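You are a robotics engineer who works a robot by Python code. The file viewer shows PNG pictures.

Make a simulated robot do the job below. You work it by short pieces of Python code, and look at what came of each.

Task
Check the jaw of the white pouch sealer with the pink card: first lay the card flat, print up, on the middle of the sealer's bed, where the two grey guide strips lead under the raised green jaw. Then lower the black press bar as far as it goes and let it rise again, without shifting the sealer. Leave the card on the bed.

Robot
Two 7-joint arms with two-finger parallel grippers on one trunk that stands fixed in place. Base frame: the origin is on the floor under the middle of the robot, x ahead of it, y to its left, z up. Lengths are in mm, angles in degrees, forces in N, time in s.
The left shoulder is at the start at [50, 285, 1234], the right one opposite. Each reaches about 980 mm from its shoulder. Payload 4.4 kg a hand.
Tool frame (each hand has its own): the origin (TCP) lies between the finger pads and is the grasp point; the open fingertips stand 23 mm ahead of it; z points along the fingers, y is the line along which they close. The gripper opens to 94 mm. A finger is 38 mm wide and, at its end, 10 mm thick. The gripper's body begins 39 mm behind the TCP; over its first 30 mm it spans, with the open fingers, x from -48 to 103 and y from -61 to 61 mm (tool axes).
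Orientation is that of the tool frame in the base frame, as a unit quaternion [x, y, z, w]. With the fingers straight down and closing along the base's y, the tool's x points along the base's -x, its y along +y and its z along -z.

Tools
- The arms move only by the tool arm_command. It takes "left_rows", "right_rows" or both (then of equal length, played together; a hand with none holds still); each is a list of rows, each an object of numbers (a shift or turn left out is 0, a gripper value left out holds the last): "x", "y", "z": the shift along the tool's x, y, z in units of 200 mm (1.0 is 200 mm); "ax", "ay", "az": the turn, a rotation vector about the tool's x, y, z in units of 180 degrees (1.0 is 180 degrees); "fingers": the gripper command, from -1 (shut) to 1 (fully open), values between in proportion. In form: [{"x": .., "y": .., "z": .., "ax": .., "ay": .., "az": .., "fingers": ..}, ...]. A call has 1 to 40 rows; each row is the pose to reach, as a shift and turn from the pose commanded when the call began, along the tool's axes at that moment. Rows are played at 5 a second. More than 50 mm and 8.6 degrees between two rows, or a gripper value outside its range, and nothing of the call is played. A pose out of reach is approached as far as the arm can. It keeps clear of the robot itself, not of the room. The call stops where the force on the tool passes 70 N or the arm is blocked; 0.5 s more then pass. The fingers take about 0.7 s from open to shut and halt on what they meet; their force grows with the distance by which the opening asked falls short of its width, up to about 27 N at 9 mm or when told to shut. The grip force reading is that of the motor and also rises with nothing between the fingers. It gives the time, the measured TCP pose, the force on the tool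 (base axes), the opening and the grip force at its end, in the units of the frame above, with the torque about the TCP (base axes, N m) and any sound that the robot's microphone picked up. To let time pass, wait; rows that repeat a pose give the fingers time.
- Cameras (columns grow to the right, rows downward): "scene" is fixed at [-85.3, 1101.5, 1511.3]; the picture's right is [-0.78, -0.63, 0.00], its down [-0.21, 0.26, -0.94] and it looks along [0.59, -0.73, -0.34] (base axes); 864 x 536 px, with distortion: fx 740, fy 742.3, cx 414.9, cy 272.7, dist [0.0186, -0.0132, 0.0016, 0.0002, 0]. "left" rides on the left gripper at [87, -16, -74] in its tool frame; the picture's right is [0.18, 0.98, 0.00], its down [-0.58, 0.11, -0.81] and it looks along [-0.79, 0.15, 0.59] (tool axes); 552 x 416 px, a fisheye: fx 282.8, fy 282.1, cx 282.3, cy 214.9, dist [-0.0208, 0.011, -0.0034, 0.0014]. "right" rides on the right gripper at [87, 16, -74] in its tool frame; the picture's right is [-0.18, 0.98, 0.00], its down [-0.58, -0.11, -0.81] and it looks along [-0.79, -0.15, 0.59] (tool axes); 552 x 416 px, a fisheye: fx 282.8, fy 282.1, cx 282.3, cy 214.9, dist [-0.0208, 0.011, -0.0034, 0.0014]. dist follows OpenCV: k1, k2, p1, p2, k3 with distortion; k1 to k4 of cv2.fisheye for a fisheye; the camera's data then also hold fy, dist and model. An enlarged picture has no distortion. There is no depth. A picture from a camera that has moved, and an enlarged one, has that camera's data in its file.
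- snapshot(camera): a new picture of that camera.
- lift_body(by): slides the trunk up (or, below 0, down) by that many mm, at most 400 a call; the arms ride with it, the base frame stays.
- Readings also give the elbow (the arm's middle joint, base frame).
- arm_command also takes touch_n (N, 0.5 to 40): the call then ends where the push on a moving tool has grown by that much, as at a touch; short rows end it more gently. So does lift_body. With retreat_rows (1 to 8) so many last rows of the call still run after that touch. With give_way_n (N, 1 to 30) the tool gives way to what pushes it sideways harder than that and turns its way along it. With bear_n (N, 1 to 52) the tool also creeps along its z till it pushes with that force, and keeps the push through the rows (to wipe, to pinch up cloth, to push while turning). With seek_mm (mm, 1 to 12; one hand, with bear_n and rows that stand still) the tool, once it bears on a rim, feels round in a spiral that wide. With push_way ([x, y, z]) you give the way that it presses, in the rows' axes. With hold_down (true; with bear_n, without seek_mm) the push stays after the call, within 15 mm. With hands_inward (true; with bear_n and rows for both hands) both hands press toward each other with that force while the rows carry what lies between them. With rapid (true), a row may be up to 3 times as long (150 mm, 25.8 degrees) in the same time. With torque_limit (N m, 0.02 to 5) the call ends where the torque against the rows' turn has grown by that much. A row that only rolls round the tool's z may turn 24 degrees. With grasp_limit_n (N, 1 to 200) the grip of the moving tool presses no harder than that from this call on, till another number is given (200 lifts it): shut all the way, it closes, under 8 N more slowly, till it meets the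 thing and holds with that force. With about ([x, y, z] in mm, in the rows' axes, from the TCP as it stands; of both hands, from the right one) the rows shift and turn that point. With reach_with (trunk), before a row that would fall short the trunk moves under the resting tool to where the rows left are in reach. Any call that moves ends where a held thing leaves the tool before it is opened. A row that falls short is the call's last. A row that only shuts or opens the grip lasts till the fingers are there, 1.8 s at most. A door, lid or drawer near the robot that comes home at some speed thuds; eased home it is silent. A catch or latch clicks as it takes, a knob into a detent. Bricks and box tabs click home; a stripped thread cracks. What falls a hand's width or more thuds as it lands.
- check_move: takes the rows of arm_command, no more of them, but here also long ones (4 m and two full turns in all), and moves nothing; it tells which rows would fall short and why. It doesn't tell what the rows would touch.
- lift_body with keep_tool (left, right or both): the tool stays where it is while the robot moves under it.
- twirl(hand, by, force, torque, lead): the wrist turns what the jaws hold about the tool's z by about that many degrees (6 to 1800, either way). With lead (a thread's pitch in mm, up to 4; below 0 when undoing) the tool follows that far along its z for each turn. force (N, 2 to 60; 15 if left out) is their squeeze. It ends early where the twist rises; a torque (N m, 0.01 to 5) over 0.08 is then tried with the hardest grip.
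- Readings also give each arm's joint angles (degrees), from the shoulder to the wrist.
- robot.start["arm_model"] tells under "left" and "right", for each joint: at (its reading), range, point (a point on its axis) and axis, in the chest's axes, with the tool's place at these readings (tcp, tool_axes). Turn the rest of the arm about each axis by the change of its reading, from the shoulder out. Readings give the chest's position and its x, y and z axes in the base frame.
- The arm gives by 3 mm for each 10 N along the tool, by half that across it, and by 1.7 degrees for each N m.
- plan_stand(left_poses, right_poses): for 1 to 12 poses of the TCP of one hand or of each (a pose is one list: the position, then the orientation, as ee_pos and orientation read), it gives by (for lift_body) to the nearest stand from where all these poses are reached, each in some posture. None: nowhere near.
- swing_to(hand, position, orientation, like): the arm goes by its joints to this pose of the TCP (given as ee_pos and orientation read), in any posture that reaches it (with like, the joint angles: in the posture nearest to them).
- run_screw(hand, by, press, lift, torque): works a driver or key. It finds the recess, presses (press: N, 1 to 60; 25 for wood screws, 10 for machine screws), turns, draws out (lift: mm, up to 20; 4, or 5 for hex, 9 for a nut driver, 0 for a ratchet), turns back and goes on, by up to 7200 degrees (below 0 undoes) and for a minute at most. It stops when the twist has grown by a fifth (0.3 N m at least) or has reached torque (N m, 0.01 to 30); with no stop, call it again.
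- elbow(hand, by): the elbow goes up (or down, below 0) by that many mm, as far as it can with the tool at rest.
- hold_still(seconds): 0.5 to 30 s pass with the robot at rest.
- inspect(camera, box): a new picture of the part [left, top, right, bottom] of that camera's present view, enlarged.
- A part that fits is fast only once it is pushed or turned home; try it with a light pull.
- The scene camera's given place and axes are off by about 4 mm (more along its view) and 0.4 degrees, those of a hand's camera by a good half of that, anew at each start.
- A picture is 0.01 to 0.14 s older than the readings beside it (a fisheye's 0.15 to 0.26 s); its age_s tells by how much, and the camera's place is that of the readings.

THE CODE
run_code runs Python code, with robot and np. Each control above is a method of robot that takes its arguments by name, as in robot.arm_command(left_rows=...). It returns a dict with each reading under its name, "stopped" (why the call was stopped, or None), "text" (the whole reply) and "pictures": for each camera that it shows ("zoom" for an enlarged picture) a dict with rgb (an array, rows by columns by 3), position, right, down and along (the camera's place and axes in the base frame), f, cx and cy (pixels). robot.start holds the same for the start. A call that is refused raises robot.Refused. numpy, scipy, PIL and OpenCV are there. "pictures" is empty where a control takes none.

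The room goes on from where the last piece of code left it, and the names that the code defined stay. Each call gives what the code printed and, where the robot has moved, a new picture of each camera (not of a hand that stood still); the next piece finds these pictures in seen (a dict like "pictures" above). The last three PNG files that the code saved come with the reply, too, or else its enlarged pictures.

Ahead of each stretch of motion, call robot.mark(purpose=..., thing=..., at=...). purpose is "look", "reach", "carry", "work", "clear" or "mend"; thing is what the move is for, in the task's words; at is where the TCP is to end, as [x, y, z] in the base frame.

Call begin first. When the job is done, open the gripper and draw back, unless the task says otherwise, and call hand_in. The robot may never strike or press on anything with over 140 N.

Request:
begin()

```text
The code runs in /workdir/runs/start0.
t: 0.0
left_ee_pos: [525.6, 474.6, 1362.1]
left_orientation: [0.001, 1.0, 0.0, 0.0]
left_force: [-0.3, -0.2, -0.1]
left_wrist_torque: [0.01, 0.02, -0.03]
left_grip_width: 93.9
left_grip_force: 0.0
left_joint angles: [-17.3, 129.2, 29.0, 94.2, 127.5, -93.1, 21.3]
left_elbow: [149.8, 603.5, 1488.4]
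right_ee_pos: [430.0, 40.3, 1316.3]
right_orientation: [-0.001, 1.0, -0.001, 0.0]
right_force: [-0.3, -0.7, -0.1]
right_wrist_torque: [0.02, 0.03, 0.01]
right_grip_width: 94.0
right_grip_force: 0.0
right_joint angles: [109.7, 10.9, -75.8, 99.9, -67.2, 103.4, -85.8]
right_elbow: [442.0, -348.3, 1376.8]
trunk travel left (down, up): [-313.0, 250.0]
chest position: [-0.5, 0.3, 1233.9]
chest axes: [[1.0, 0.0, 0.0], [0.0, 1.0, 0.0], [0.0, 0.0, 1.0]]
at 0 s; pictures: scene, right, left
```

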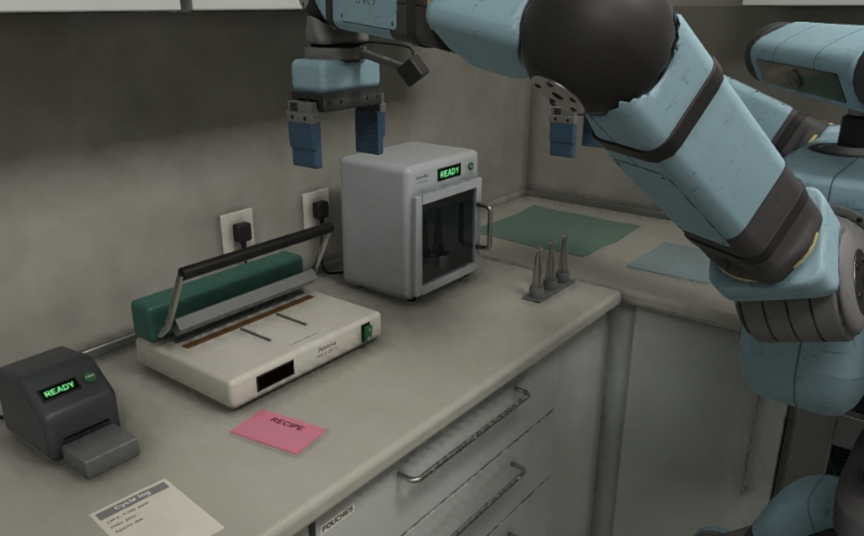

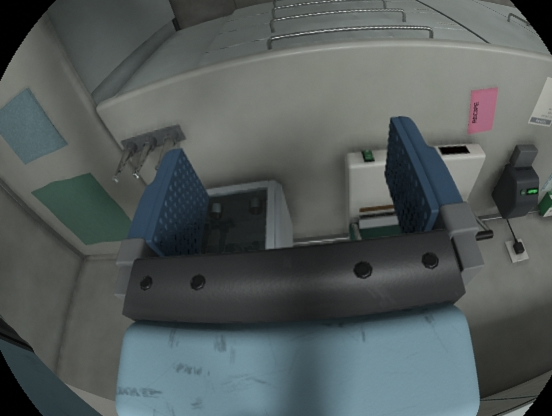

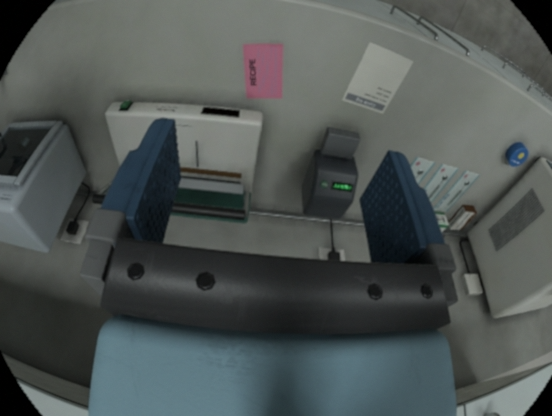

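```python
import numpy as np, cv2
from PIL import Image
print(robot.start.keys())
for k,p in robot.start['pictures'].items():
    print(k,{a:(b if a!='rgb' else b.shape) for a,b in p.items()})
print(robot.start['arm_model'])
z1=robot.inspect(camera='scene',box=[110,200,410,420])
z2=robot.inspect(camera='scene',box=[200,380,400,500])
z3=robot.inspect(camera='left',box=[90,20,330,240])
for z in (z1,z2,z3):
    print(z['text']); print({a:(b if a!='rgb' else b.shape) for a,b in z['pictures']['zoom'].items()})
```

```text
dict_keys(['stopped', 'text', 't', 'left_ee_pos', 'left_orientation', 'left_force', 'left_wrist_torque', 'left_grip_width', 'left_grip_force', 'left_joint angles', 'left_elbow', 'right_ee_pos', 'right_orientation', 'right_force', 'right_wrist_torque', 'right_grip_width', 'right_grip_force', 'right_joint angles', 'right_elbow', 'trunk travel left (down, up)', 'chest position', 'chest axes', 'pictures', 'arm_model'])
scene {'position': array([ -85.3, 1101.5, 1511.3]), 'right': array([-0.7779, -0.6284,  0.    ]), 'down': array([-0.2114,  0.2617, -0.9417]), 'along': array([ 0.5917, -0.7326, -0.3365]), 'f': 740.0, 'cx': 414.9, 'cy': 272.7, 'fy': 742.3, 'dist': array([ 0.0186, -0.0132,  0.0016,  0.0002,  0.    ]), 'model': 'radial', 'age_s': 0.089, 'rgb': (536, 864, 3)}
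right {'position': array([ 343.8,   57.4, 1389.8]), 'right': array([ 1.826e-01,  9.832e-01, -1.000e-04]), 'down': array([ 0.5814, -0.1079,  0.8064]), 'along': array([ 0.7928, -0.1473, -0.5914]), 'f': 282.8, 'cx': 282.3, 'cy': 214.9, 'fy': 282.1, 'dist': array([-0.0208,  0.011 , -0.0034,  0.0014]), 'model': 'fisheye', 'age_s': 0.26, 'rgb': (416, 552, 3)}
left {'position': array([ 439. ,  459.2, 1434.8]), 'right': array([-0.1858,  0.9826, -0.0019]), 'down': array([0.58  , 0.1113, 0.8069]), 'along': array([ 0.7931,  0.1488, -0.5905]), 'f': 282.8, 'cx': 282.3, 'cy': 214.9, 'fy': 282.1, 'dist': array([-0.0208,  0.011 , -0.0034,  0.0014]), 'model': 'fisheye', 'age_s': 0.223, 'rgb': (416, 552, 3)}
{'left': {'at': [-17.35, 129.17, 29.02, 94.24, 127.54, -93.05, 21.32], 'range': [[-66.0, 170.0], [-23.0, 147.0], [-147.0, 147.0], [2.0, 144.0], [-164.0, 164.0], [-115.0, 115.0], [-172.0, 172.0]], 'point': [[50.0, 209.4, 0.0], [50.0, 285.0, 0.0], [73.7, 382.7, 76.0], [148.0, 604.5, 255.2], [272.3, 573.0, 274.2], [525.3, 474.3, 288.7], [525.3, 474.3, 233.7]], 'axis': [[0.0, -1.0, 0.0], [0.9545, 0.0, -0.2982], [-0.1883, -0.7753, -0.6029], [0.261, 0.5523, -0.7918], [-0.9303, 0.3629, -0.0535], [-0.3634, -0.9316, 0.0], [-0.0002, 0.0, 1.0]], 'slides': [False, False, False, False, False, False, False], 'tcp': [525.3, 474.3, 126.7], 'tool_axes': [[-1.0, -0.0001, -0.0002], [-0.0001, 1.0, 0.0], [0.0002, 0.0, -1.0]]}, 'right': {'at': [109.71, 10.91, -75.83, 99.9, -67.25, 103.36, -85.84], 'range': [[-66.0, 170.0], [-23.0, 147.0], [-147.0, 147.0], [2.0, 144.0], [-164.0, 164.0], [-115.0, 115.0], [-172.0, 172.0]], 'point': [[50.0, -209.4, 0.0], [50.0, -285.0, 0.0], [166.5, -308.9, 41.7], [440.1, -345.5, 144.9], [449.6, -221.7, 182.0], [430.6, 42.2, 244.9], [430.6, 42.2, 189.9]], 'axis': [[0.0, -1.0,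 0.0], [0.3372, 0.0, -0.9414], [0.9244, -0.1893, 0.3311], [-0.3706, -0.2403, 0.8972], [-0.0699, 0.9704, 0.2311], [-0.9974, -0.0718, -0.0002], [0.0002, 0.0001, -1.0]], 'slides': [False, False, False, False, False, False, False], 'tcp': [430.6, 42.2, 82.9], 'tool_axes': [[-1.0, 0.0007, -0.0002], [0.0007, 1.0, 0.0001], [0.0002, 0.0001, -1.0]]}}
2.45 times; it has an f, cx and cy of its own
{'position': array([ -85.3, 1101.5, 1511.3]), 'right': array([-0.7779, -0.6284,  0.    ]), 'down': array([-0.2114,  0.2617, -0.9417]), 'along': array([ 0.5917, -0.7326, -0.3365]), 'f': 1815.8, 'cx': 811.2, 'cy': 177.9, 'age_s': 0.089, 'rgb': (538, 864, 3)}
4.33 times; it has an f, cx and cy of its own
{'position': array([ -85.3, 1101.5, 1511.3]), 'right': array([-0.7779, -0.6284,  0.    ]), 'down': array([-0.2114,  0.2617, -0.9417]), 'along': array([ 0.5917, -0.7326, -0.3365]), 'f': 3203.5, 'cx': 928.1, 'cy': -451.1, 'age_s': 0.089, 'rgb': (538, 864, 3)}
1.56 times; it has an f, cx and cy of its own
{'position': array([ 439. ,  459.2, 1434.8]), 'right': array([-0.1858,  0.9826, -0.0019]), 'down': array([0.58  , 0.1113, 0.8069]), 'along': array([ 0.7931,  0.1488, -0.5905]), 'f': 440.0, 'cx': 460.7, 'cy': 486.3, 'age_s': 0.223, 'rgb': (552, 552, 3)}
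at 0 s; pictures: 002_zoom.png, 003_zoom.png, 004_zoom.png
```

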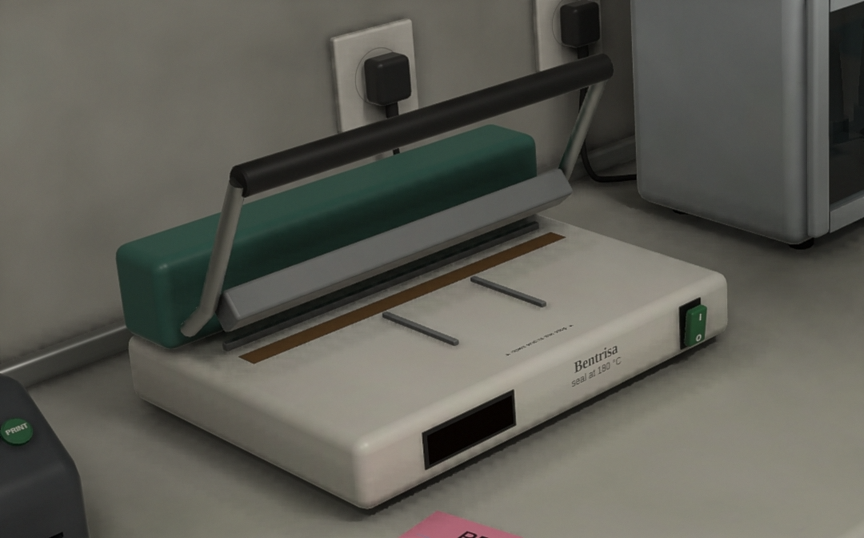

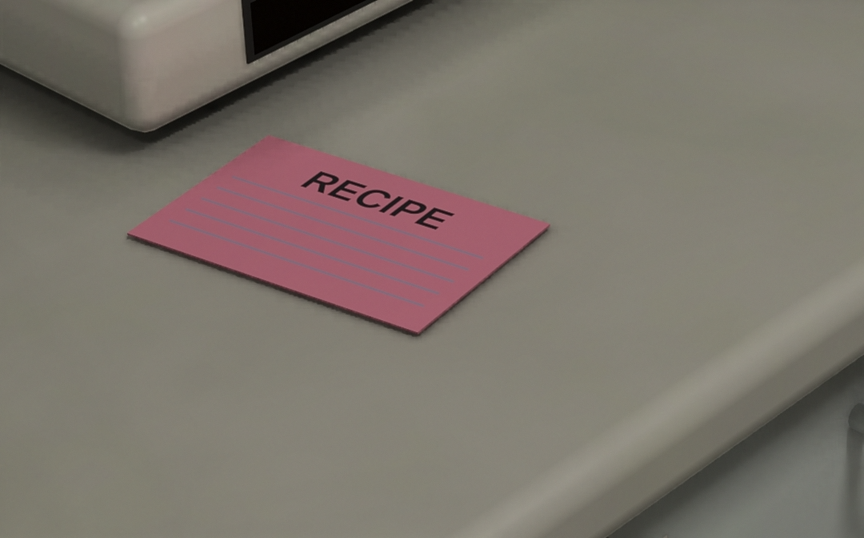

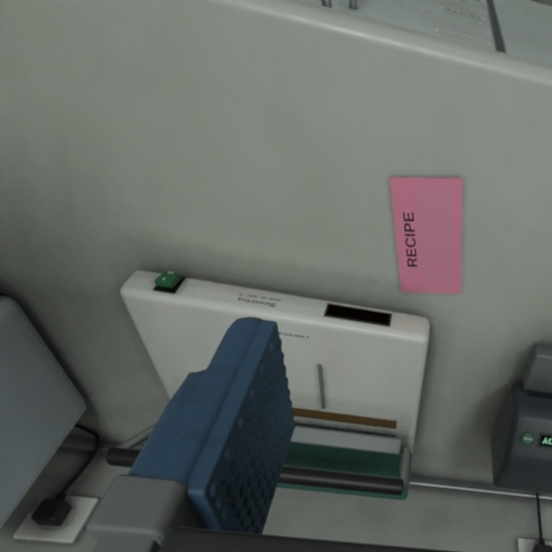

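```python
from scipy.spatial.transform import Rotation as Rot
np.set_printoptions(precision=1,suppress=True)
def ray(p,u,v):
    fx=p['f'];fy=p.get('fy',fx)
    if 'dist' in p and p.get('model'):
        K=np.array([[fx,0,p['cx']],[0,fy,p['cy']],[0,0,1.]])
        pt=np.array([[[u,v]]],float)
        if p['model']=='fisheye': x,y=cv2.fisheye.undistortPoints(pt,K,np.array(p['dist'],float))[0,0]
        else: x,y=cv2.undistortPoints(pt,K,np.array(p['dist'],float))[0,0]
    else: x=(u-p['cx'])/fx;y=(v-p['cy'])/fy
    d=x*p['right']+y*p['down']+p['along']
    return np.array(p['position'],float),d/np.linalg.norm(d)
def onz(p,u,v,z):
    o,d=ray(p,u,v);return o+d*(z-o[2])/d[2]
def tri(*obs):
    A=np.zeros((3,3));b=np.zeros(3);rs=[ray(*o) for o in obs]
    for o,d in rs:
        M=np.eye(3)-np.outer(d,d);A+=M;b+=M@o
    X=np.linalg.solve(A,b)
    return X,[round(float(np.linalg.norm(np.cross(X-o,d))),1) for o,d in rs]
def proj(p,X):
    X=np.atleast_2d(np.array(X,float))-p['position']
    C=np.stack([X@p['right'],X@p['down'],X@p['along']],1)
    fx=p['f'];fy=p.get('fy',fx)
    K=np.array([[fx,0,p['cx']],[0,fy,p['cy']],[0,0,1.]])
    if p.get('model')=='fisheye': return cv2.fisheye.projectPoints(C[None],np.zeros(3),np.zeros(3),K,np.array(p['dist'],float))[0][0]
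    D=np.array(p['dist'],float) if p.get('model') else np.zeros(5)
    return cv2.projectPoints(C,np.zeros(3),np.zeros(3),K,D)[0][:,0]
def zoom(cam,box):
    return robot.inspect(camera=cam,box=box)['pictures']['zoom']
Z1,Z2,Z3=[z['pictures']['zoom'] for z in (z1,z2,z3)]
for a,b in [((269,136),(401,292)),((550,226),(389,177)),((418,333),(464,178)),((127,235),(462,293))]:
    print(tri((Z2,*a),(Z3,*b)))
L1=zoom('left',[220,25,310,115])
L2=zoom('left',[160,110,280,230])
R1=zoom('right',[440,70,530,160])
```

```text
(array([755.7, 442.4, 907.5]), [3.6, 3.6])
(array([631.2, 420.4, 907.6]), [3.5, 3.5])
(array([616.8, 496.6, 908.8]), [2.9, 2.9])
(array([742.1, 518.4, 907.4]), [3.0, 3.0])
at 0 s; pictures: 005_zoom.png, 006_zoom.png, 007_zoom.png
```

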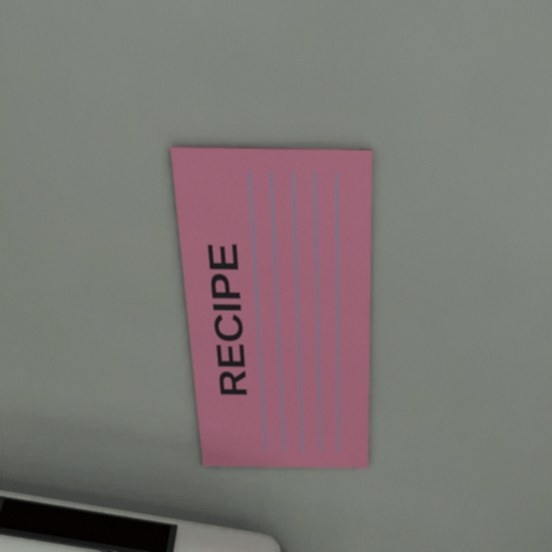

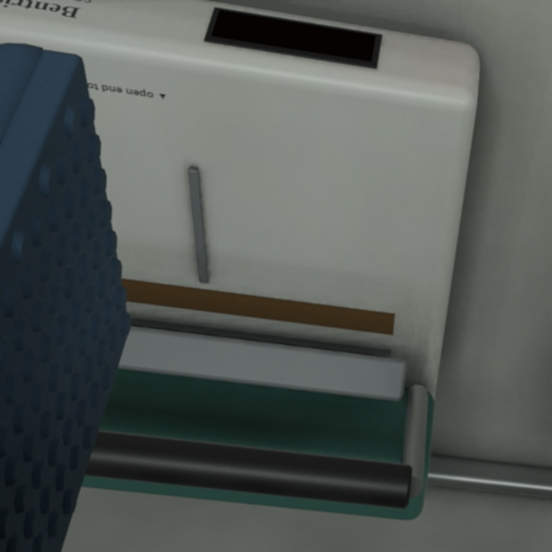

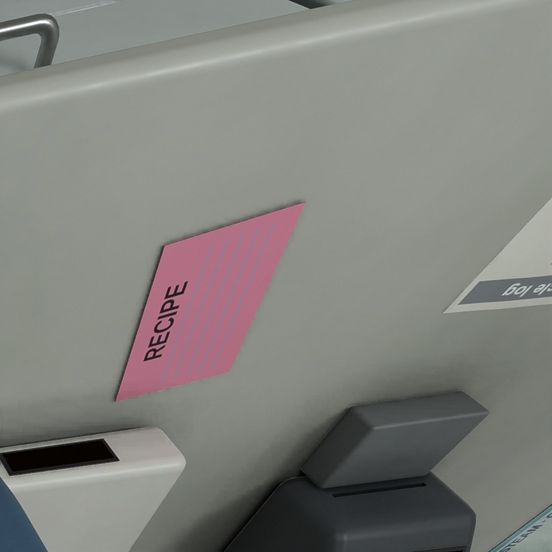

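```python
cs=[((269,136),(202,465),(116,401)),((550,226),(171,148),(164,245)),((418,333),(373,151),(305,202)),((127,235),(369,467),(229,373))]
for a,b,c in cs:
    print(tri((Z2,*a),(L1,*b),(R1,*c)), tri((L1,*b),(R1,*c)), tri((Z2,*a),(R1,*c)))
print('guide L front',tri((Z1,457,341),(L2,194,168)))
print('guide L back',tri((Z1,385,314),(L2,204,281)))
print('brown L front',tri((Z1,251,363),(L2,394,314)))
print('brown L back',tri((Z1,239,356),(L2,393,334)))
print('bar L end',tri((Z1,238,181),(L2,411,486)))
S1=zoom('scene',[120,250,240,370])
S2=zoom('scene',[220,280,340,360])
R2=zoom('right',[335,135,425,250])
```

```text
(array([757.6, 440.2, 902.8]), [5.8, 2.5, 3.4]) (array([756.7, 439.8, 899.1]), [0.1, 0.1]) (array([759.3, 440.4, 902.8]), [4.6, 4.6])
(array([632.8, 418.2, 902.6]), [5.5, 2.4, 3.6]) (array([632.2, 418.2, 897.6]), [0.1, 0.1]) (array([634.4, 417.8, 902.4]), [4.4, 4.4])
(array([619.8, 493.1, 902.6]), [5.2, 2.6, 3.4]) (array([619.5, 493.9, 897.1]), [0.6, 0.6]) (array([621.6, 492.5, 902.3]), [4.1, 4.1])
(array([745.4, 515.6, 901.9]), [5.1, 3.2, 2.7]) (array([745.4, 516. , 897.4]), [1.0, 1.0]) (array([747.6, 515.2, 901.9]), [3.7, 3.7])
guide L front (array([839.3, 348.4, 970.3]), [4.1, 4.1])
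guide L back (array([920.4, 347.7, 967.8]), [4.0, 4.0])
brown L front (array([932.6, 454. , 963.2]), [4.8, 4.8])
brown L back (array([947.1, 454.3, 964.7]), [4.1, 4.1])
bar L end (array([ 896.7,  472.1, 1110.3]), [4.3, 4.3])
at 0 s; pictures: 008_zoom.png, 009_zoom.png, 010_zoom.png
```

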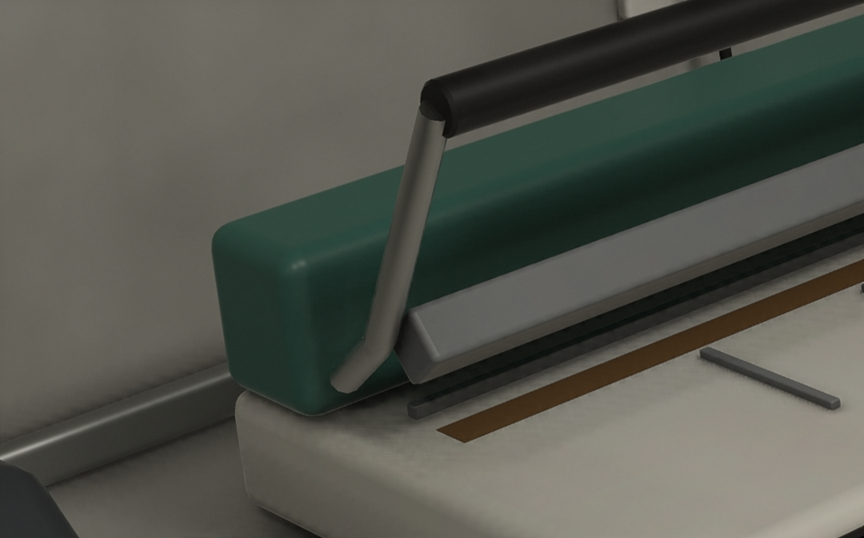

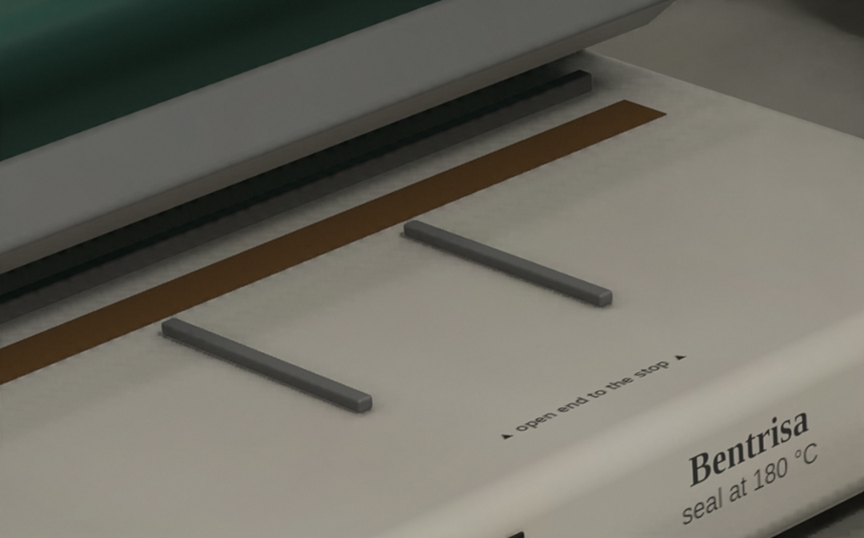

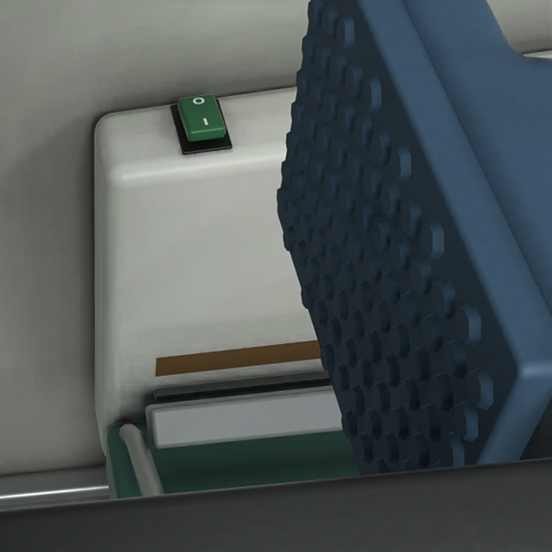

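```python
from scipy.optimize import least_squares
def corr(p,c):
    # c: 3 shift (cam axes), 3 rot (deg, cam axes)
    q=dict(p);M=np.stack([p['right'],p['down'],p['along']],1)
    q['position']=p['position']+M@c[:3]
    M2=M@Rot.from_rotvec(np.radians(c[3:6])).as_matrix()
    q['right'],q['down'],q['along']=M2[:,0],M2[:,1],M2[:,2]
    return q
obs={}
for i,(a,b,c) in enumerate(cs): obs['c%d'%i]=[('s',Z2,*a),('l',L1,*b),('r',R1,*c)]
obs['gLf']=[('s',S2,365,398),('l',L2,194,169)]
obs['gLb']=[('s',S2,169,320),('l',L2,204,281)]
obs['bLf']=[('s',S1,463,442),('l',L2,394,314)]
obs['bLb']=[('s',S1,436,430),('l',L2,393,334)]
obs['bRf']=[('s',S2,667,113),('r',R2,156,358)]
obs['bRb']=[('s',S2,625,99),('r',R2,156,376)]
names=list(obs)
X0=np.array([tri(*[o[1:] for o in obs[n]])[0] for n in names])
def res(v):
    C={'s':v[:6],'l':v[6:12],'r':v[12:18]};X=v[18:].reshape(-1,3);r=[]
    r+=list(C['s']/np.array([3,3,5,.3,.3,.3]))
    for k in 'lr': r+=list(C[k]/np.array([1.6,1.6,2.5,.17,.17,.17]))
    for n,x in zip(names,X):
        for k,p,u,w in obs[n]:
            r+=list((proj(corr(p,C[k]),x)[0]-[u,w])/1.5)
    P=dict(zip(names,X))
    for i in range(1,4): r.append((P['c%d'%i][2]-P['c0'][2])/0.3)
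    for n in ['bLb','bRf','bRb']: r.append((P[n][2]-P['bLf'][2])/0.3)
    return np.array(r)
sol=least_squares(res,np.r_[np.zeros(18),X0.ravel()])
np.set_printoptions(precision=2,suppress=True)
print(sol.cost,sol.x[:18].reshape(3,6))
CC={'s':sol.x[:6],'l':sol.x[6:12],'r':sol.x[12:18]}
P=dict(zip(names,sol.x[18:].reshape(-1,3)))
for n in names: print(n,P[n])
for i in range(4): 
    d=P['c%d'%((i+1)%4)]-P['c%d'%i]; print(np.linalg.norm(d),np.degrees(np.arctan2(d[1],d[0])))
zb=P['bLf'][2];zg=P['gLf'][2]
s2=corr(S2,CC['s']);s1=corr(S1,CC['s']);zz1=corr(Z1,CC['s'])
for n,(u,v,z) in dict(gL_front_bot_l=(360,413,zb),gL_front_bot_r=(372,408,zb),gR_front_bot_l=(601,306,zb),gR_front_bot_r=(612,302,zb),gL_back_bot_l=(162,333,zb),gR_back_bot_l=(405,234,zb),gRf=(606,291,zg),gRb=(411,222,zg),stopR_bot=(591,88,zb)).items():
    print(n,onz(s2,u,v,z))
print('stopL',onz(s1,416,419,zb))
zc=P['c0'][2]
zz3=corr(Z3,CC['l'])
for u,v in [(250,5),(400,38),(540,72)]: print('edge',onz(zz3,u,v,zc-5))
```

```text
3.6733623866888654 [[ 1.21  0.79  0.01 -0.33  0.18  0.15]
 [ 0.   -0.08  1.43 -0.01  0.03  0.01]
 [ 0.06  0.44 -1.12  0.01  0.04  0.04]]
c0 [757.16 440.67 899.41]
c1 [632.13 419.07 899.35]
c2 [619.04 494.09 899.44]
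c3 [744.19 516.18 899.37]
gLf [842.43 345.59 962.46]
gLb [920.91 345.84 962.59]
bLf [931.26 452.73 958.56]
bLb [948.14 453.07 958.55]
bRf [931.73 151.74 958.56]
bRb [949.43 152.07 958.63]
126.88436644403806 -170.19754874189854
76.15371367654956 99.89654362794029
127.0854924861663 10.008666645242723
76.61100333712969 -80.2538181430811
gL_front_bot_l [842.8  347.15 958.56]
gL_front_bot_r [842.69 343.21 958.56]
gR_front_bot_l [843.72 261.48 958.56]
gR_front_bot_r [843.34 257.78 958.56]
gL_back_bot_l [922.71 346.98 958.56]
gR_back_bot_l [922.97 261.48 958.56]
gRf [843.4  259.67 962.46]
gRb [921.01 260.66 962.46]
stopR_bot [964.04 151.94 958.56]
stopL [961.99 452.28 958.56]
edge [530.92 297.16 894.41]
edge [527.16 421.39 894.41]
edge [525.4  547.97 894.41]
at 0 s; pictures: none, as the robot has not moved
```

```python
A=zoom('scene',[275,435,325,466])
B=zoom('scene',[270,90,410,180])
C=zoom('scene',[250,0,530,180])
print(A['f'],B['f'],C['f'])
```

```text
11361.8 4435.0 2219.5
at 0 s; pictures: 011_zoom.png, 012_zoom.png, 013_zoom.png
```

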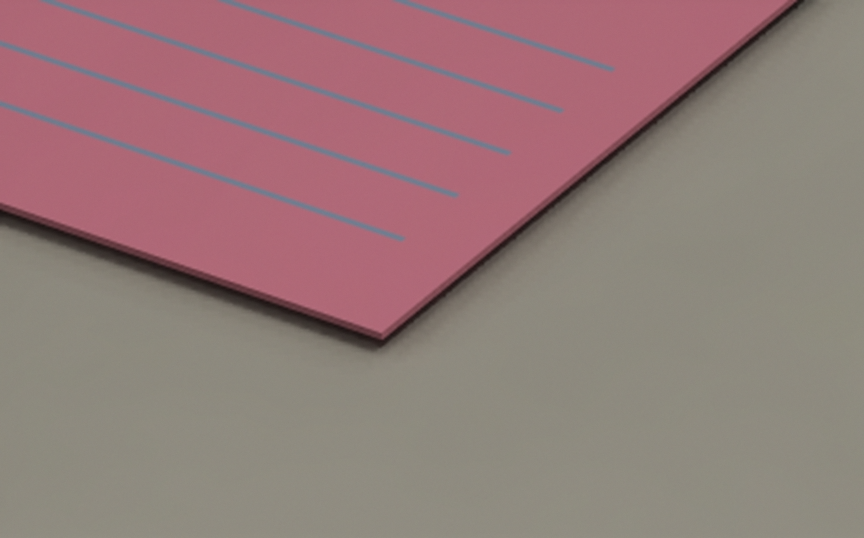

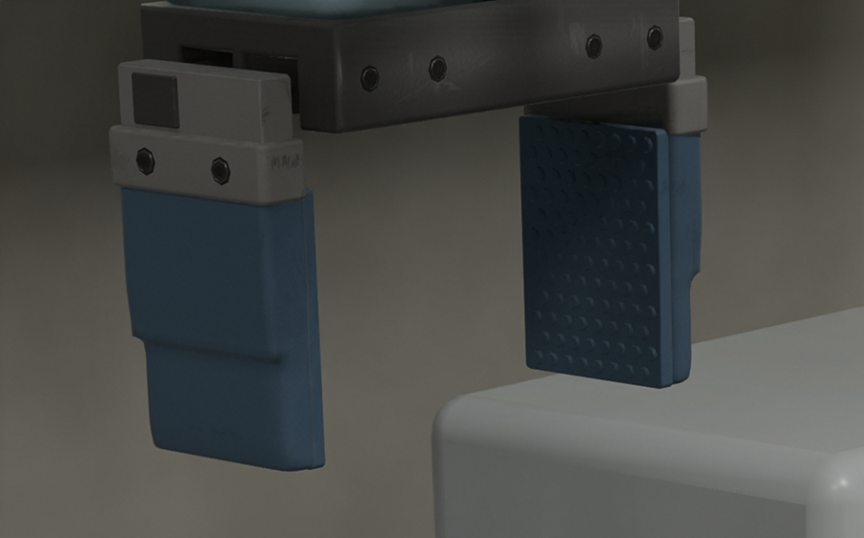

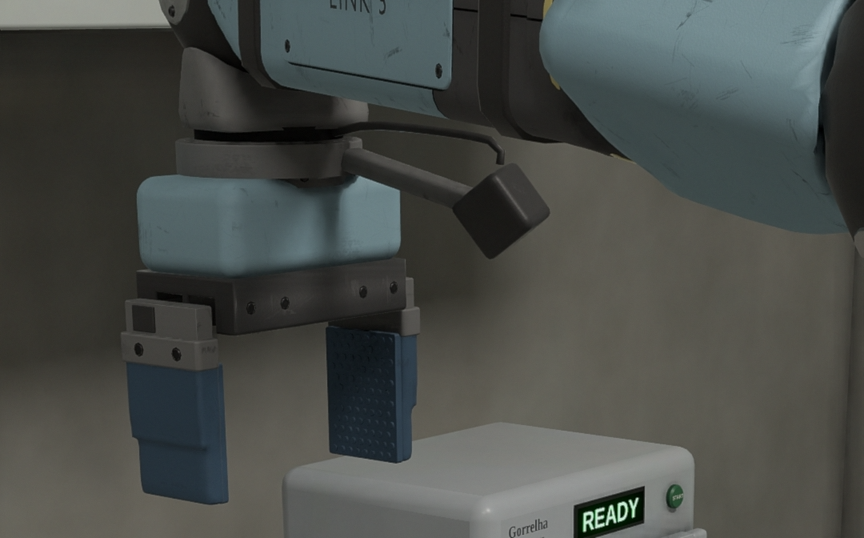

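```python
def ony(p,u,v,y):
    o,d=ray(p,u,v);return o+d*(y-o[1])/d[1]
l2=corr(L2,CC['l']);r2=corr(R2,CC['r'])
print('arm top',tri((s1,432,113),(l2,417,488)))
print('arm bend',tri((s1,377,352),(l2,420,393)))
for y in (470,474,478):
    print(y,'bar',ony(s1,434,104,y),'bend',ony(s1,377,352,y),'pivot',ony(s1,344,384,y))
print('bar right end',ony(zz1,603,66,302.5-172), 'left',ony(zz1,239,180,302.5+172))
print('bed front', onz(l2,300,80,zb-3), onz(l2,470,103,zb-3), onz(r2,115,178,zb-3))
print('jaw', [ony(s1,u,v,456) for u,v in [(412,312),(437,360),(415,384),(393,345)]])
def ori(yaw=0,pitch=0,roll=0):
    R0=np.diag([-1.,1,-1])
    return Rot.from_euler('z',yaw,degrees=True)*Rot.from_euler('y',-pitch,degrees=True)*Rot.from_euler('x',roll,degrees=True)*Rot.from_matrix(R0)
print(ori(0,50).as_matrix())
def pl(p,R): return [float(a) for a in p]+[float(a) for a in R.as_quat()]
print(robot.plan_stand(left_poses=[pl([625,456,922],ori(10)),pl([821,302,982],ori()),pl([920,302,1150],ori(0,50)),pl([855,302,1030],ori(0,50))])['text'])
state={'p':np.array(robot.start['left_ee_pos'],float),'R':Rot.from_quat(robot.start['left_orientation'])}
def to_rows(poses,fing=None):
    p0,R0=state['p'],state['R'];rows=[]
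    for i,(p,R) in enumerate(poses):
        d=R0.inv().apply(np.array(p,float)-p0)/200;a=(R0.inv()*R).as_rotvec()/np.pi
        r=dict(x=float(d[0]),y=float(d[1]),z=float(d[2]),ax=float(a[0]),ay=float(a[1]),az=float(a[2]))
        if fing is not None:
            f=fing[i] if hasattr(fing,'__len__') else fing
            if f is not None: r['fingers']=float(f)
        rows.append(r)
    return rows
def ease(n,ramp=0.3):
    t=(np.arange(1000)+.5)/1000;v=np.minimum(1,np.minimum(t,1-t)/ramp);s=np.r_[0,np.cumsum(v)];s/=s[-1]
    return np.interp(np.arange(1,n+1)/n,np.linspace(0,1,1001),s)
def curve(ctrl,R1,n,rspan=(0,1)):
    from math import comb
    c=np.array([state['p']]+[np.array(a,float) for a in ctrl]);k=len(c)-1
    t=np.linspace(0,1,400);B=sum(comb(k,i)*(t**i*(1-t)**(k-i))[:,None]*c[i] for i in range(k+1))
    L=np.r_[0,np.cumsum(np.linalg.norm(np.diff(B,axis=0),axis=1))];L/=max(L[-1],1e-9)
    rv=(state['R'].inv()*R1).as_rotvec();out=[]
    for s in ease(n):
        u=np.clip((s-rspan[0])/(rspan[1]-rspan[0]),0,1)
        out.append((np.array([np.interp(s,L,B[:,j]) for j in range(3)]),state['R']*Rot.from_rotvec(rv*u)))
    return out
def show(r):
    print('stopped:',r['stopped'])
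    print('\n'.join(l for l in r['text'].split('\n') if not l.startswith('right_') and not l.startswith('chest axes')))
def go(poses,fing=None,**kw):
    r=robot.arm_command(left_rows=to_rows(poses,fing),**kw)
    if r['stopped'] or 'bear_n' in kw or 'give_way_n' in kw:
        state['p']=np.array(r['left_ee_pos'],float);state['R']=Rot.from_quat(r['left_orientation'])
    else: state['p'],state['R']=np.array(poses[-1][0],float),poses[-1][1]
    show(r);return r
path=curve([[620,457,1200],[625,456.5,955]],ori(9.9),14,(0,.8))
print(robot.check_move(left_rows=to_rows(path))['text'])
```

```text
arm top (array([ 894.77,  473.6 , 1106.34]), [1.0, 1.0])
arm bend (array([952.15, 471.97, 997.28]), [1.1, 1.1])
470 bar [ 897.41  470.   1107.3 ] bend [954.06 470.   995.26] pivot [979.72 470.   974.66]
474 bar [ 891.17  474.   1109.86] bend [947.47 474.   998.52] pivot [972.96 474.   978.05]
478 bar [ 884.93  478.   1112.41] bend [ 940.87  478.   1001.79] pivot [966.2  478.   981.45]
bar right end [ 902.2   130.5  1104.07] left [ 888.42  474.5  1109.86]
bed front [784.98 397.17 955.56] [782.51 478.49 955.56] [781.83 126.34 955.56]
jaw [array([ 949.81,  456.  , 1008.  ]), array([936.95, 456.  , 991.83]), array([953.73, 456.  , 977.08]), array([965.48, 456.  , 990.02])]
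[[-0.64  0.    0.77]
 [ 0.    1.    0.  ]
 [-0.77  0.   -0.64]]
by: 0.0
every row is in reach
at 0 s; pictures: scene
```

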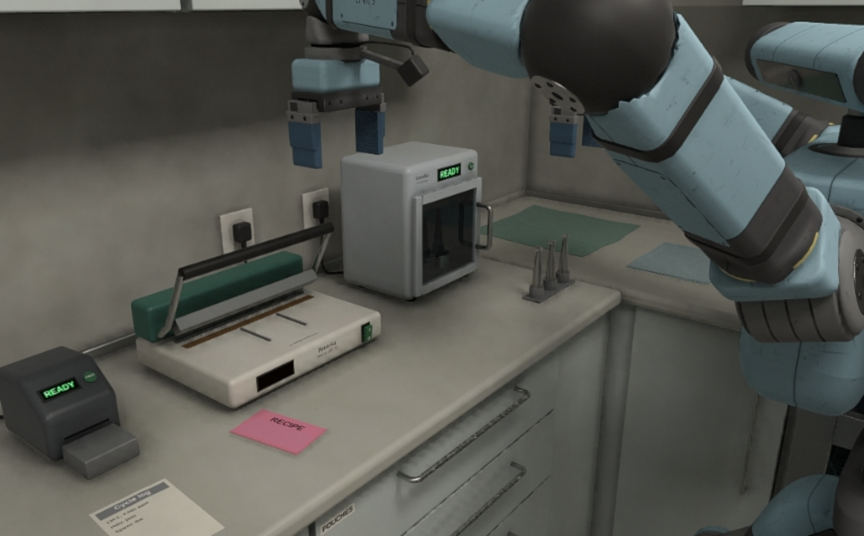

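```python
robot.mark(purpose='reach',thing='pink card',at=[626,456.6,921])
path=curve([[626,457,1200],[626,456.6,948]],ori(9.9),15,(0,.8))
r=go(path,1.0)
```

```text
stopped: None
t: 3.5
left_ee_pos: [626.8, 453.9, 944.4]
left_orientation: [-0.085, 0.996, 0.002, 0.0]
left_force: [0.0, -0.3, 0.2]
left_wrist_torque: [-0.05, 0.04, 0.0]
left_grip_width: 93.9
left_grip_force: 0.1
left_joint angles: [-63.1, 137.0, 26.5, 88.5, 117.3, -49.5, 33.8]
left_elbow: [337.9, 564.6, 1361.8]
left joints allow a turn about the tool's z of: [210.0, -140.0]
trunk travel left (down, up): [-313.0, 250.0]
chest position: [-0.9, 0.3, 1235.0]
at 4 s; pictures: scene, left
```

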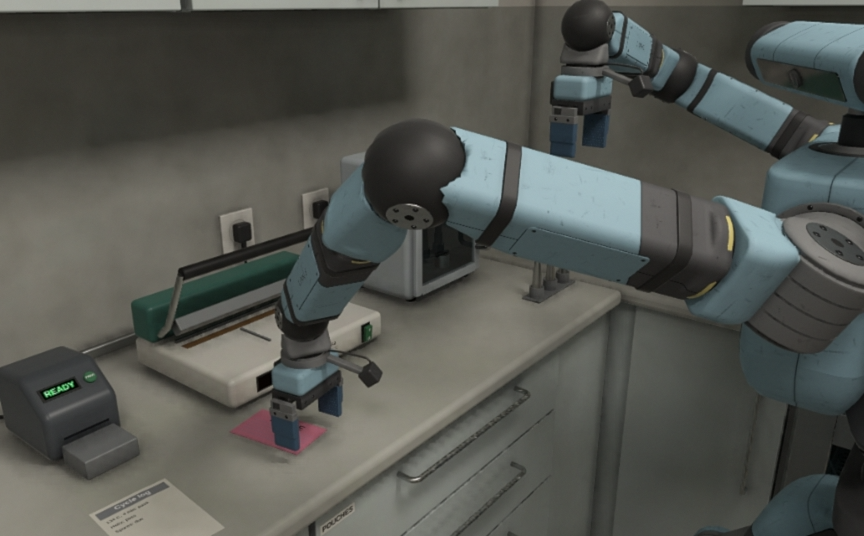

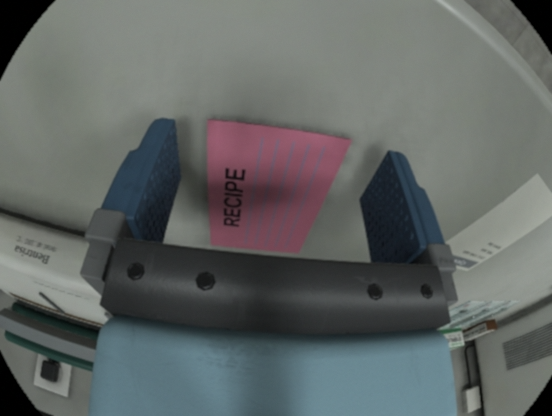

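```python
H1=zoom('left',[140,80,420,280])
H2=zoom('left',[145,100,235,190])
H3=zoom('left',[330,120,420,210])
print({a:b for a,b in H1.items() if a!='rgb'})
```

```text
{'position': array([ 544.9,  425.5, 1019.9]), 'right': array([-0.35,  0.94,  0.  ]), 'down': array([0.56, 0.2 , 0.81]), 'along': array([ 0.76,  0.28, -0.59]), 'f': 461.5, 'cx': 281.4, 'cy': 349.8, 'age_s': 0.213}
at 4 s; pictures: 019_zoom.png, 020_zoom.png, 021_zoom.png
```

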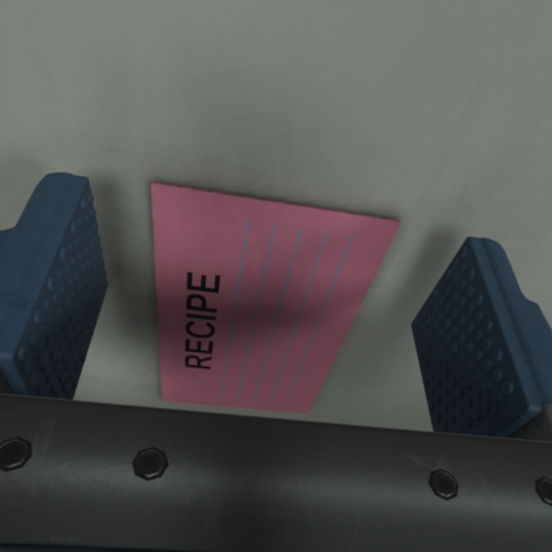

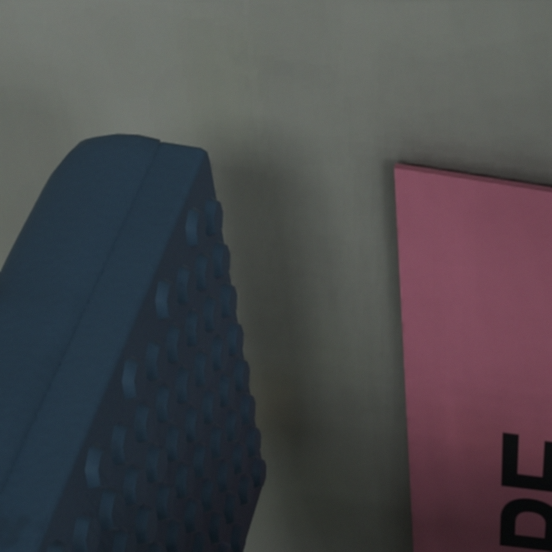

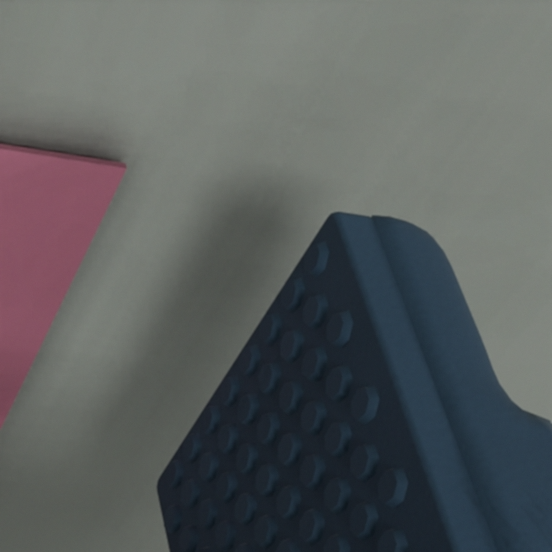

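```python
def pose(r): return np.array(r['left_ee_pos'],float),Rot.from_quat(r['left_orientation'])
pm,Rm=pose(r)
def tool(X,pm,Rm): return Rm.inv().apply(np.array(X)-pm)
def ontoolz(p,u,v,z,pm,Rm):
    o,d=ray(p,u,v);o=tool(o,pm,Rm);d=Rm.inv().apply(d);return o+d*(z-o[2])/d[2]
for c in (np.zeros(6),CC['l']):
    h1,h2,h3=[corr(h,c) for h in (H1,H2,H3)]
    print('tips',[ontoolz(h,u,v,23,pm,Rm) for h,u,v in [(h2,207,149),(h2,264,482),(h3,333,211),(h3,157,486)]])
    for z in (899.4,901):
        cn=np.array([onz(h1,161,401,z),onz(h2,395,168,z),onz(h3,126,167,z),onz(h1,308,413,z)])
        print(z,cn,[ (round(np.linalg.norm(cn[(i+1)%4]-cn[i]),1), round(np.degrees(np.arctan2(*(cn[(i+1)%4]-cn[i])[1::-1])),1)) for i in range(4)])
        print(tool(cn,pm,Rm))
print(Rm.as_matrix().round(4).tolist())
print(np.degrees((ori(9.9).inv()*Rm).as_rotvec()))
```

```text
tips [array([ 13.86, -47.66,  23.  ]), array([-24.65, -47.56,  23.  ]), array([14.24, 50.32, 23.  ]), array([-24.  ,  50.51,  23.  ])]
899.4 [[761.96 439.49 899.4 ]
 [633.86 417.51 899.4 ]
 [620.3  494.39 899.4 ]
 [747.55 516.07 899.4 ]] [(np.float64(130.0), np.float64(-170.3)), (np.float64(78.1), np.float64(100.0)), (np.float64(129.1), np.float64(9.7)), (np.float64(77.9), np.float64(-79.3))]
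[[-130.75  -37.29   44.9 ]
 [  -0.78  -37.24   44.85]
 [  -0.44   40.82   45.16]
 [-129.52   40.63   45.21]]
901 [[759.08 439.3  901.  ]
 [632.68 417.62 901.  ]
 [619.3  493.47 901.  ]
 [744.86 514.86 901.  ]] [(np.float64(128.2), np.float64(-170.3)), (np.float64(77.0), np.float64(100.0)), (np.float64(127.4), np.float64(9.7)), (np.float64(76.9), np.float64(-79.3))]
[[-127.88  -36.97   43.3 ]
 [   0.37  -36.92   43.25]
 [   0.7    40.1    43.56]
 [-126.67   39.9    43.6 ]]
tips [array([ 13.43, -47.08,  23.  ]), array([-24.73, -46.97,  23.  ]), array([13.81, 50.01, 23.  ]), array([-24.1 ,  50.21,  23.  ])]
899.4 [[761.38 439.88 899.4 ]
 [634.22 418.03 899.4 ]
 [620.77 494.34 899.4 ]
 [747.1  515.91 899.4 ]] [(np.float64(129.0), np.float64(-170.3)), (np.float64(77.5), np.float64(100.0)), (np.float64(128.2), np.float64(9.7)), (np.float64(77.4), np.float64(-79.4))]
[[-130.24  -36.8    44.9 ]
 [  -1.22  -36.78   44.85]
 [  -0.89   40.7    45.16]
 [-129.05   40.55   45.21]]
901 [[758.49 439.69 901.  ]
 [633.04 418.14 901.  ]
 [619.76 493.42 901.  ]
 [744.41 514.7  901.  ]] [(np.float64(127.3), np.float64(-170.3)), (np.float64(76.4), np.float64(100.0)), (np.float64(126.4), np.float64(9.7)), (np.float64(76.3), np.float64(-79.4))]
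[[-127.37  -36.49   43.3 ]
 [  -0.08  -36.47   43.25]
 [   0.25   39.97   43.56]
 [-126.2    39.82   43.6 ]]
[[-0.9855, -0.1694, -0.0003], [-0.1694, 0.9855, 0.004], [-0.0003, 0.004, -1.0]]
[-0.23 -0.02  0.14]
at 4 s; pictures: none, as the robot has not moved
```

```python
def sync(r): state['p'],state['R']=pose(r)
sync(r)
Rg=ori(9.8)
pg=pm+Rm.apply([2.5,0.4,0])
zs=[941,936.5,932,928.5,926.5,925.5]+list(np.arange(924.7,917,-0.7))
poses=[]
rv=(Rm.inv()*Rg).as_rotvec()
for i,z in enumerate(zs):
    u=min(1,(i+1)/4);p=pm+(pg-pm)*u;poses.append((np.array([p[0],p[1],z]),Rm*Rot.from_rotvec(rv*u)))
robot.mark(purpose='reach',thing='pink card',at=[float(pg[0]),float(pg[1]),922])
r=go(poses,touch_n=3)
print(np.degrees((Rg.inv()*pose(r)[1]).as_rotvec()))
H1=zoom('left',[140,80,420,280])
S=zoom('scene',[220,390,360,480])
```

```text
stopped: stopped in row 18 (left hand): the force on the tool changed by as much as was asked; the commanded pose now lies on the row's line, as far along as the tool got
t: 7.5
left_ee_pos: [624.4, 456.0, 923.0]
left_orientation: [-0.087, 0.996, -0.002, 0.0]
left_force: [-0.1, 0.7, 0.5]
left_wrist_torque: [0.01, 0.0, 0.03]
left_grip_width: 93.9
left_grip_force: 0.0
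left_joint angles: [-65.4, 137.2, 26.5, 88.0, 116.6, -47.4, 34.4]
left_elbow: [341.1, 561.4, 1348.6]
left joints allow a turn about the tool's z of: [200.0, -140.0]
trunk travel left (down, up): [-314.0, 249.0]
chest position: [-0.8, 0.3, 1235.0]
stopped in row 18 (left hand): the force on the tool changed by as much as was asked; the commanded pose now lies on the row's line, as far along as the tool got
[ 0.23  0.02 -0.18]
at 8 s; pictures: scene, left, 023_zoom.png, 024_zoom.png
```

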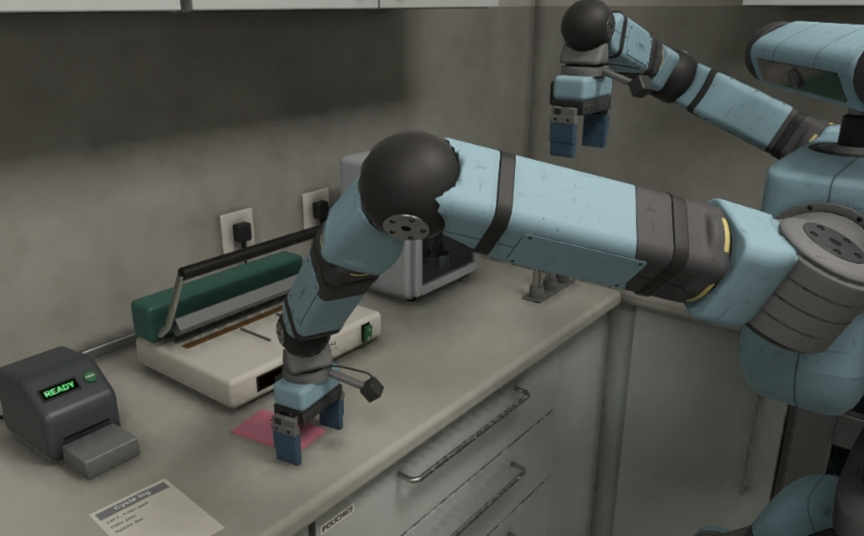

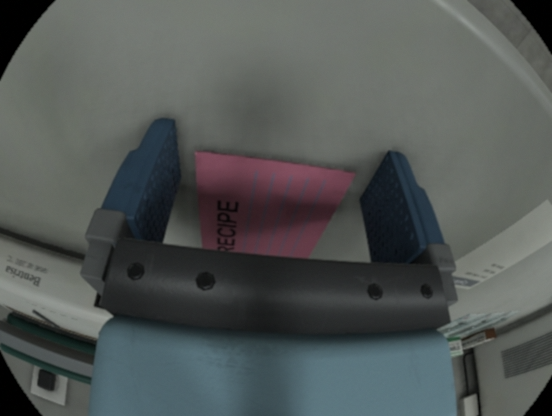

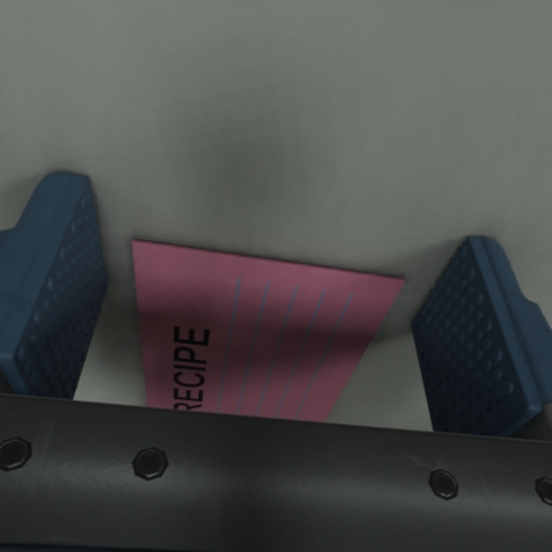

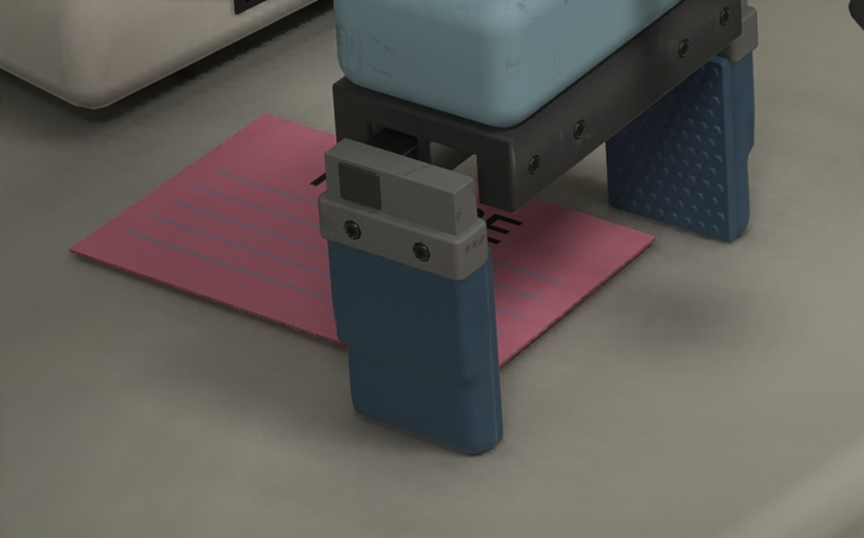

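```python
pm,Rm=pose(r)
print([ontoolz(H1,u,v,22,pm,Rm) for u,v in [(132,241),(405,281),(146,405),(329,419)]])
sync(r)
Rg2=Rm*Rot.from_euler('x',-0.15,degrees=True)
p1=pm+[0,0,-1.2]
r=go([(p1,Rg2)],)
r=go([(p1,Rg2)],-1.0,grasp_limit_n=12)
H1=zoom('left',[140,80,420,280])
S=zoom('scene',[220,390,360,480])
```

```text
[array([ -0.33, -39.6 ,  22.  ]), array([-1.03, 37.17, 22.  ]), array([-89.37, -40.01,  22.  ]), array([-87.45,  38.3 ,  22.  ])]
stopped: None
t: 7.9
left_ee_pos: [624.1, 456.9, 922.5]
left_orientation: [-0.086, 0.996, -0.001, 0.001]
left_force: [2.0, 0.7, 4.3]
left_wrist_torque: [-0.14, 0.0, 0.11]
left_grip_width: 93.8
left_grip_force: 0.1
left_joint angles: [-65.3, 137.1, 26.4, 88.2, 116.4, -47.2, 34.5]
left_elbow: [341.1, 561.4, 1348.6]
left joints allow a turn about the tool's z of: [200.0, -140.0]
trunk travel left (down, up): [-314.0, 249.0]
chest position: [-0.9, 0.1, 1235.1]
stopped: None
t: 9.5
left_ee_pos: [623.2, 456.4, 923.8]
left_orientation: [-0.087, 0.996, -0.001, 0.0]
left_force: [0.1, 0.2, 4.0]
left_mean force: [0.13, 0.42, 4.41]
left_wrist_torque: [0.16, 0.08, -0.02]
left_grip_width: 75.5
left_grip_force: 10.7
left_joint angles: [-65.3, 137.1, 26.4, 88.3, 116.4, -47.3, 34.6]
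left_elbow: [341.8, 562.8, 1351.0]
left joints allow a turn about the tool's z of: [200.0, -140.0]
trunk travel left (down, up): [-314.0, 249.0]
chest position: [-1.2, 0.2, 1235.0]
at 10 s; pictures: scene, left, 028_zoom.png, 029_zoom.png
```

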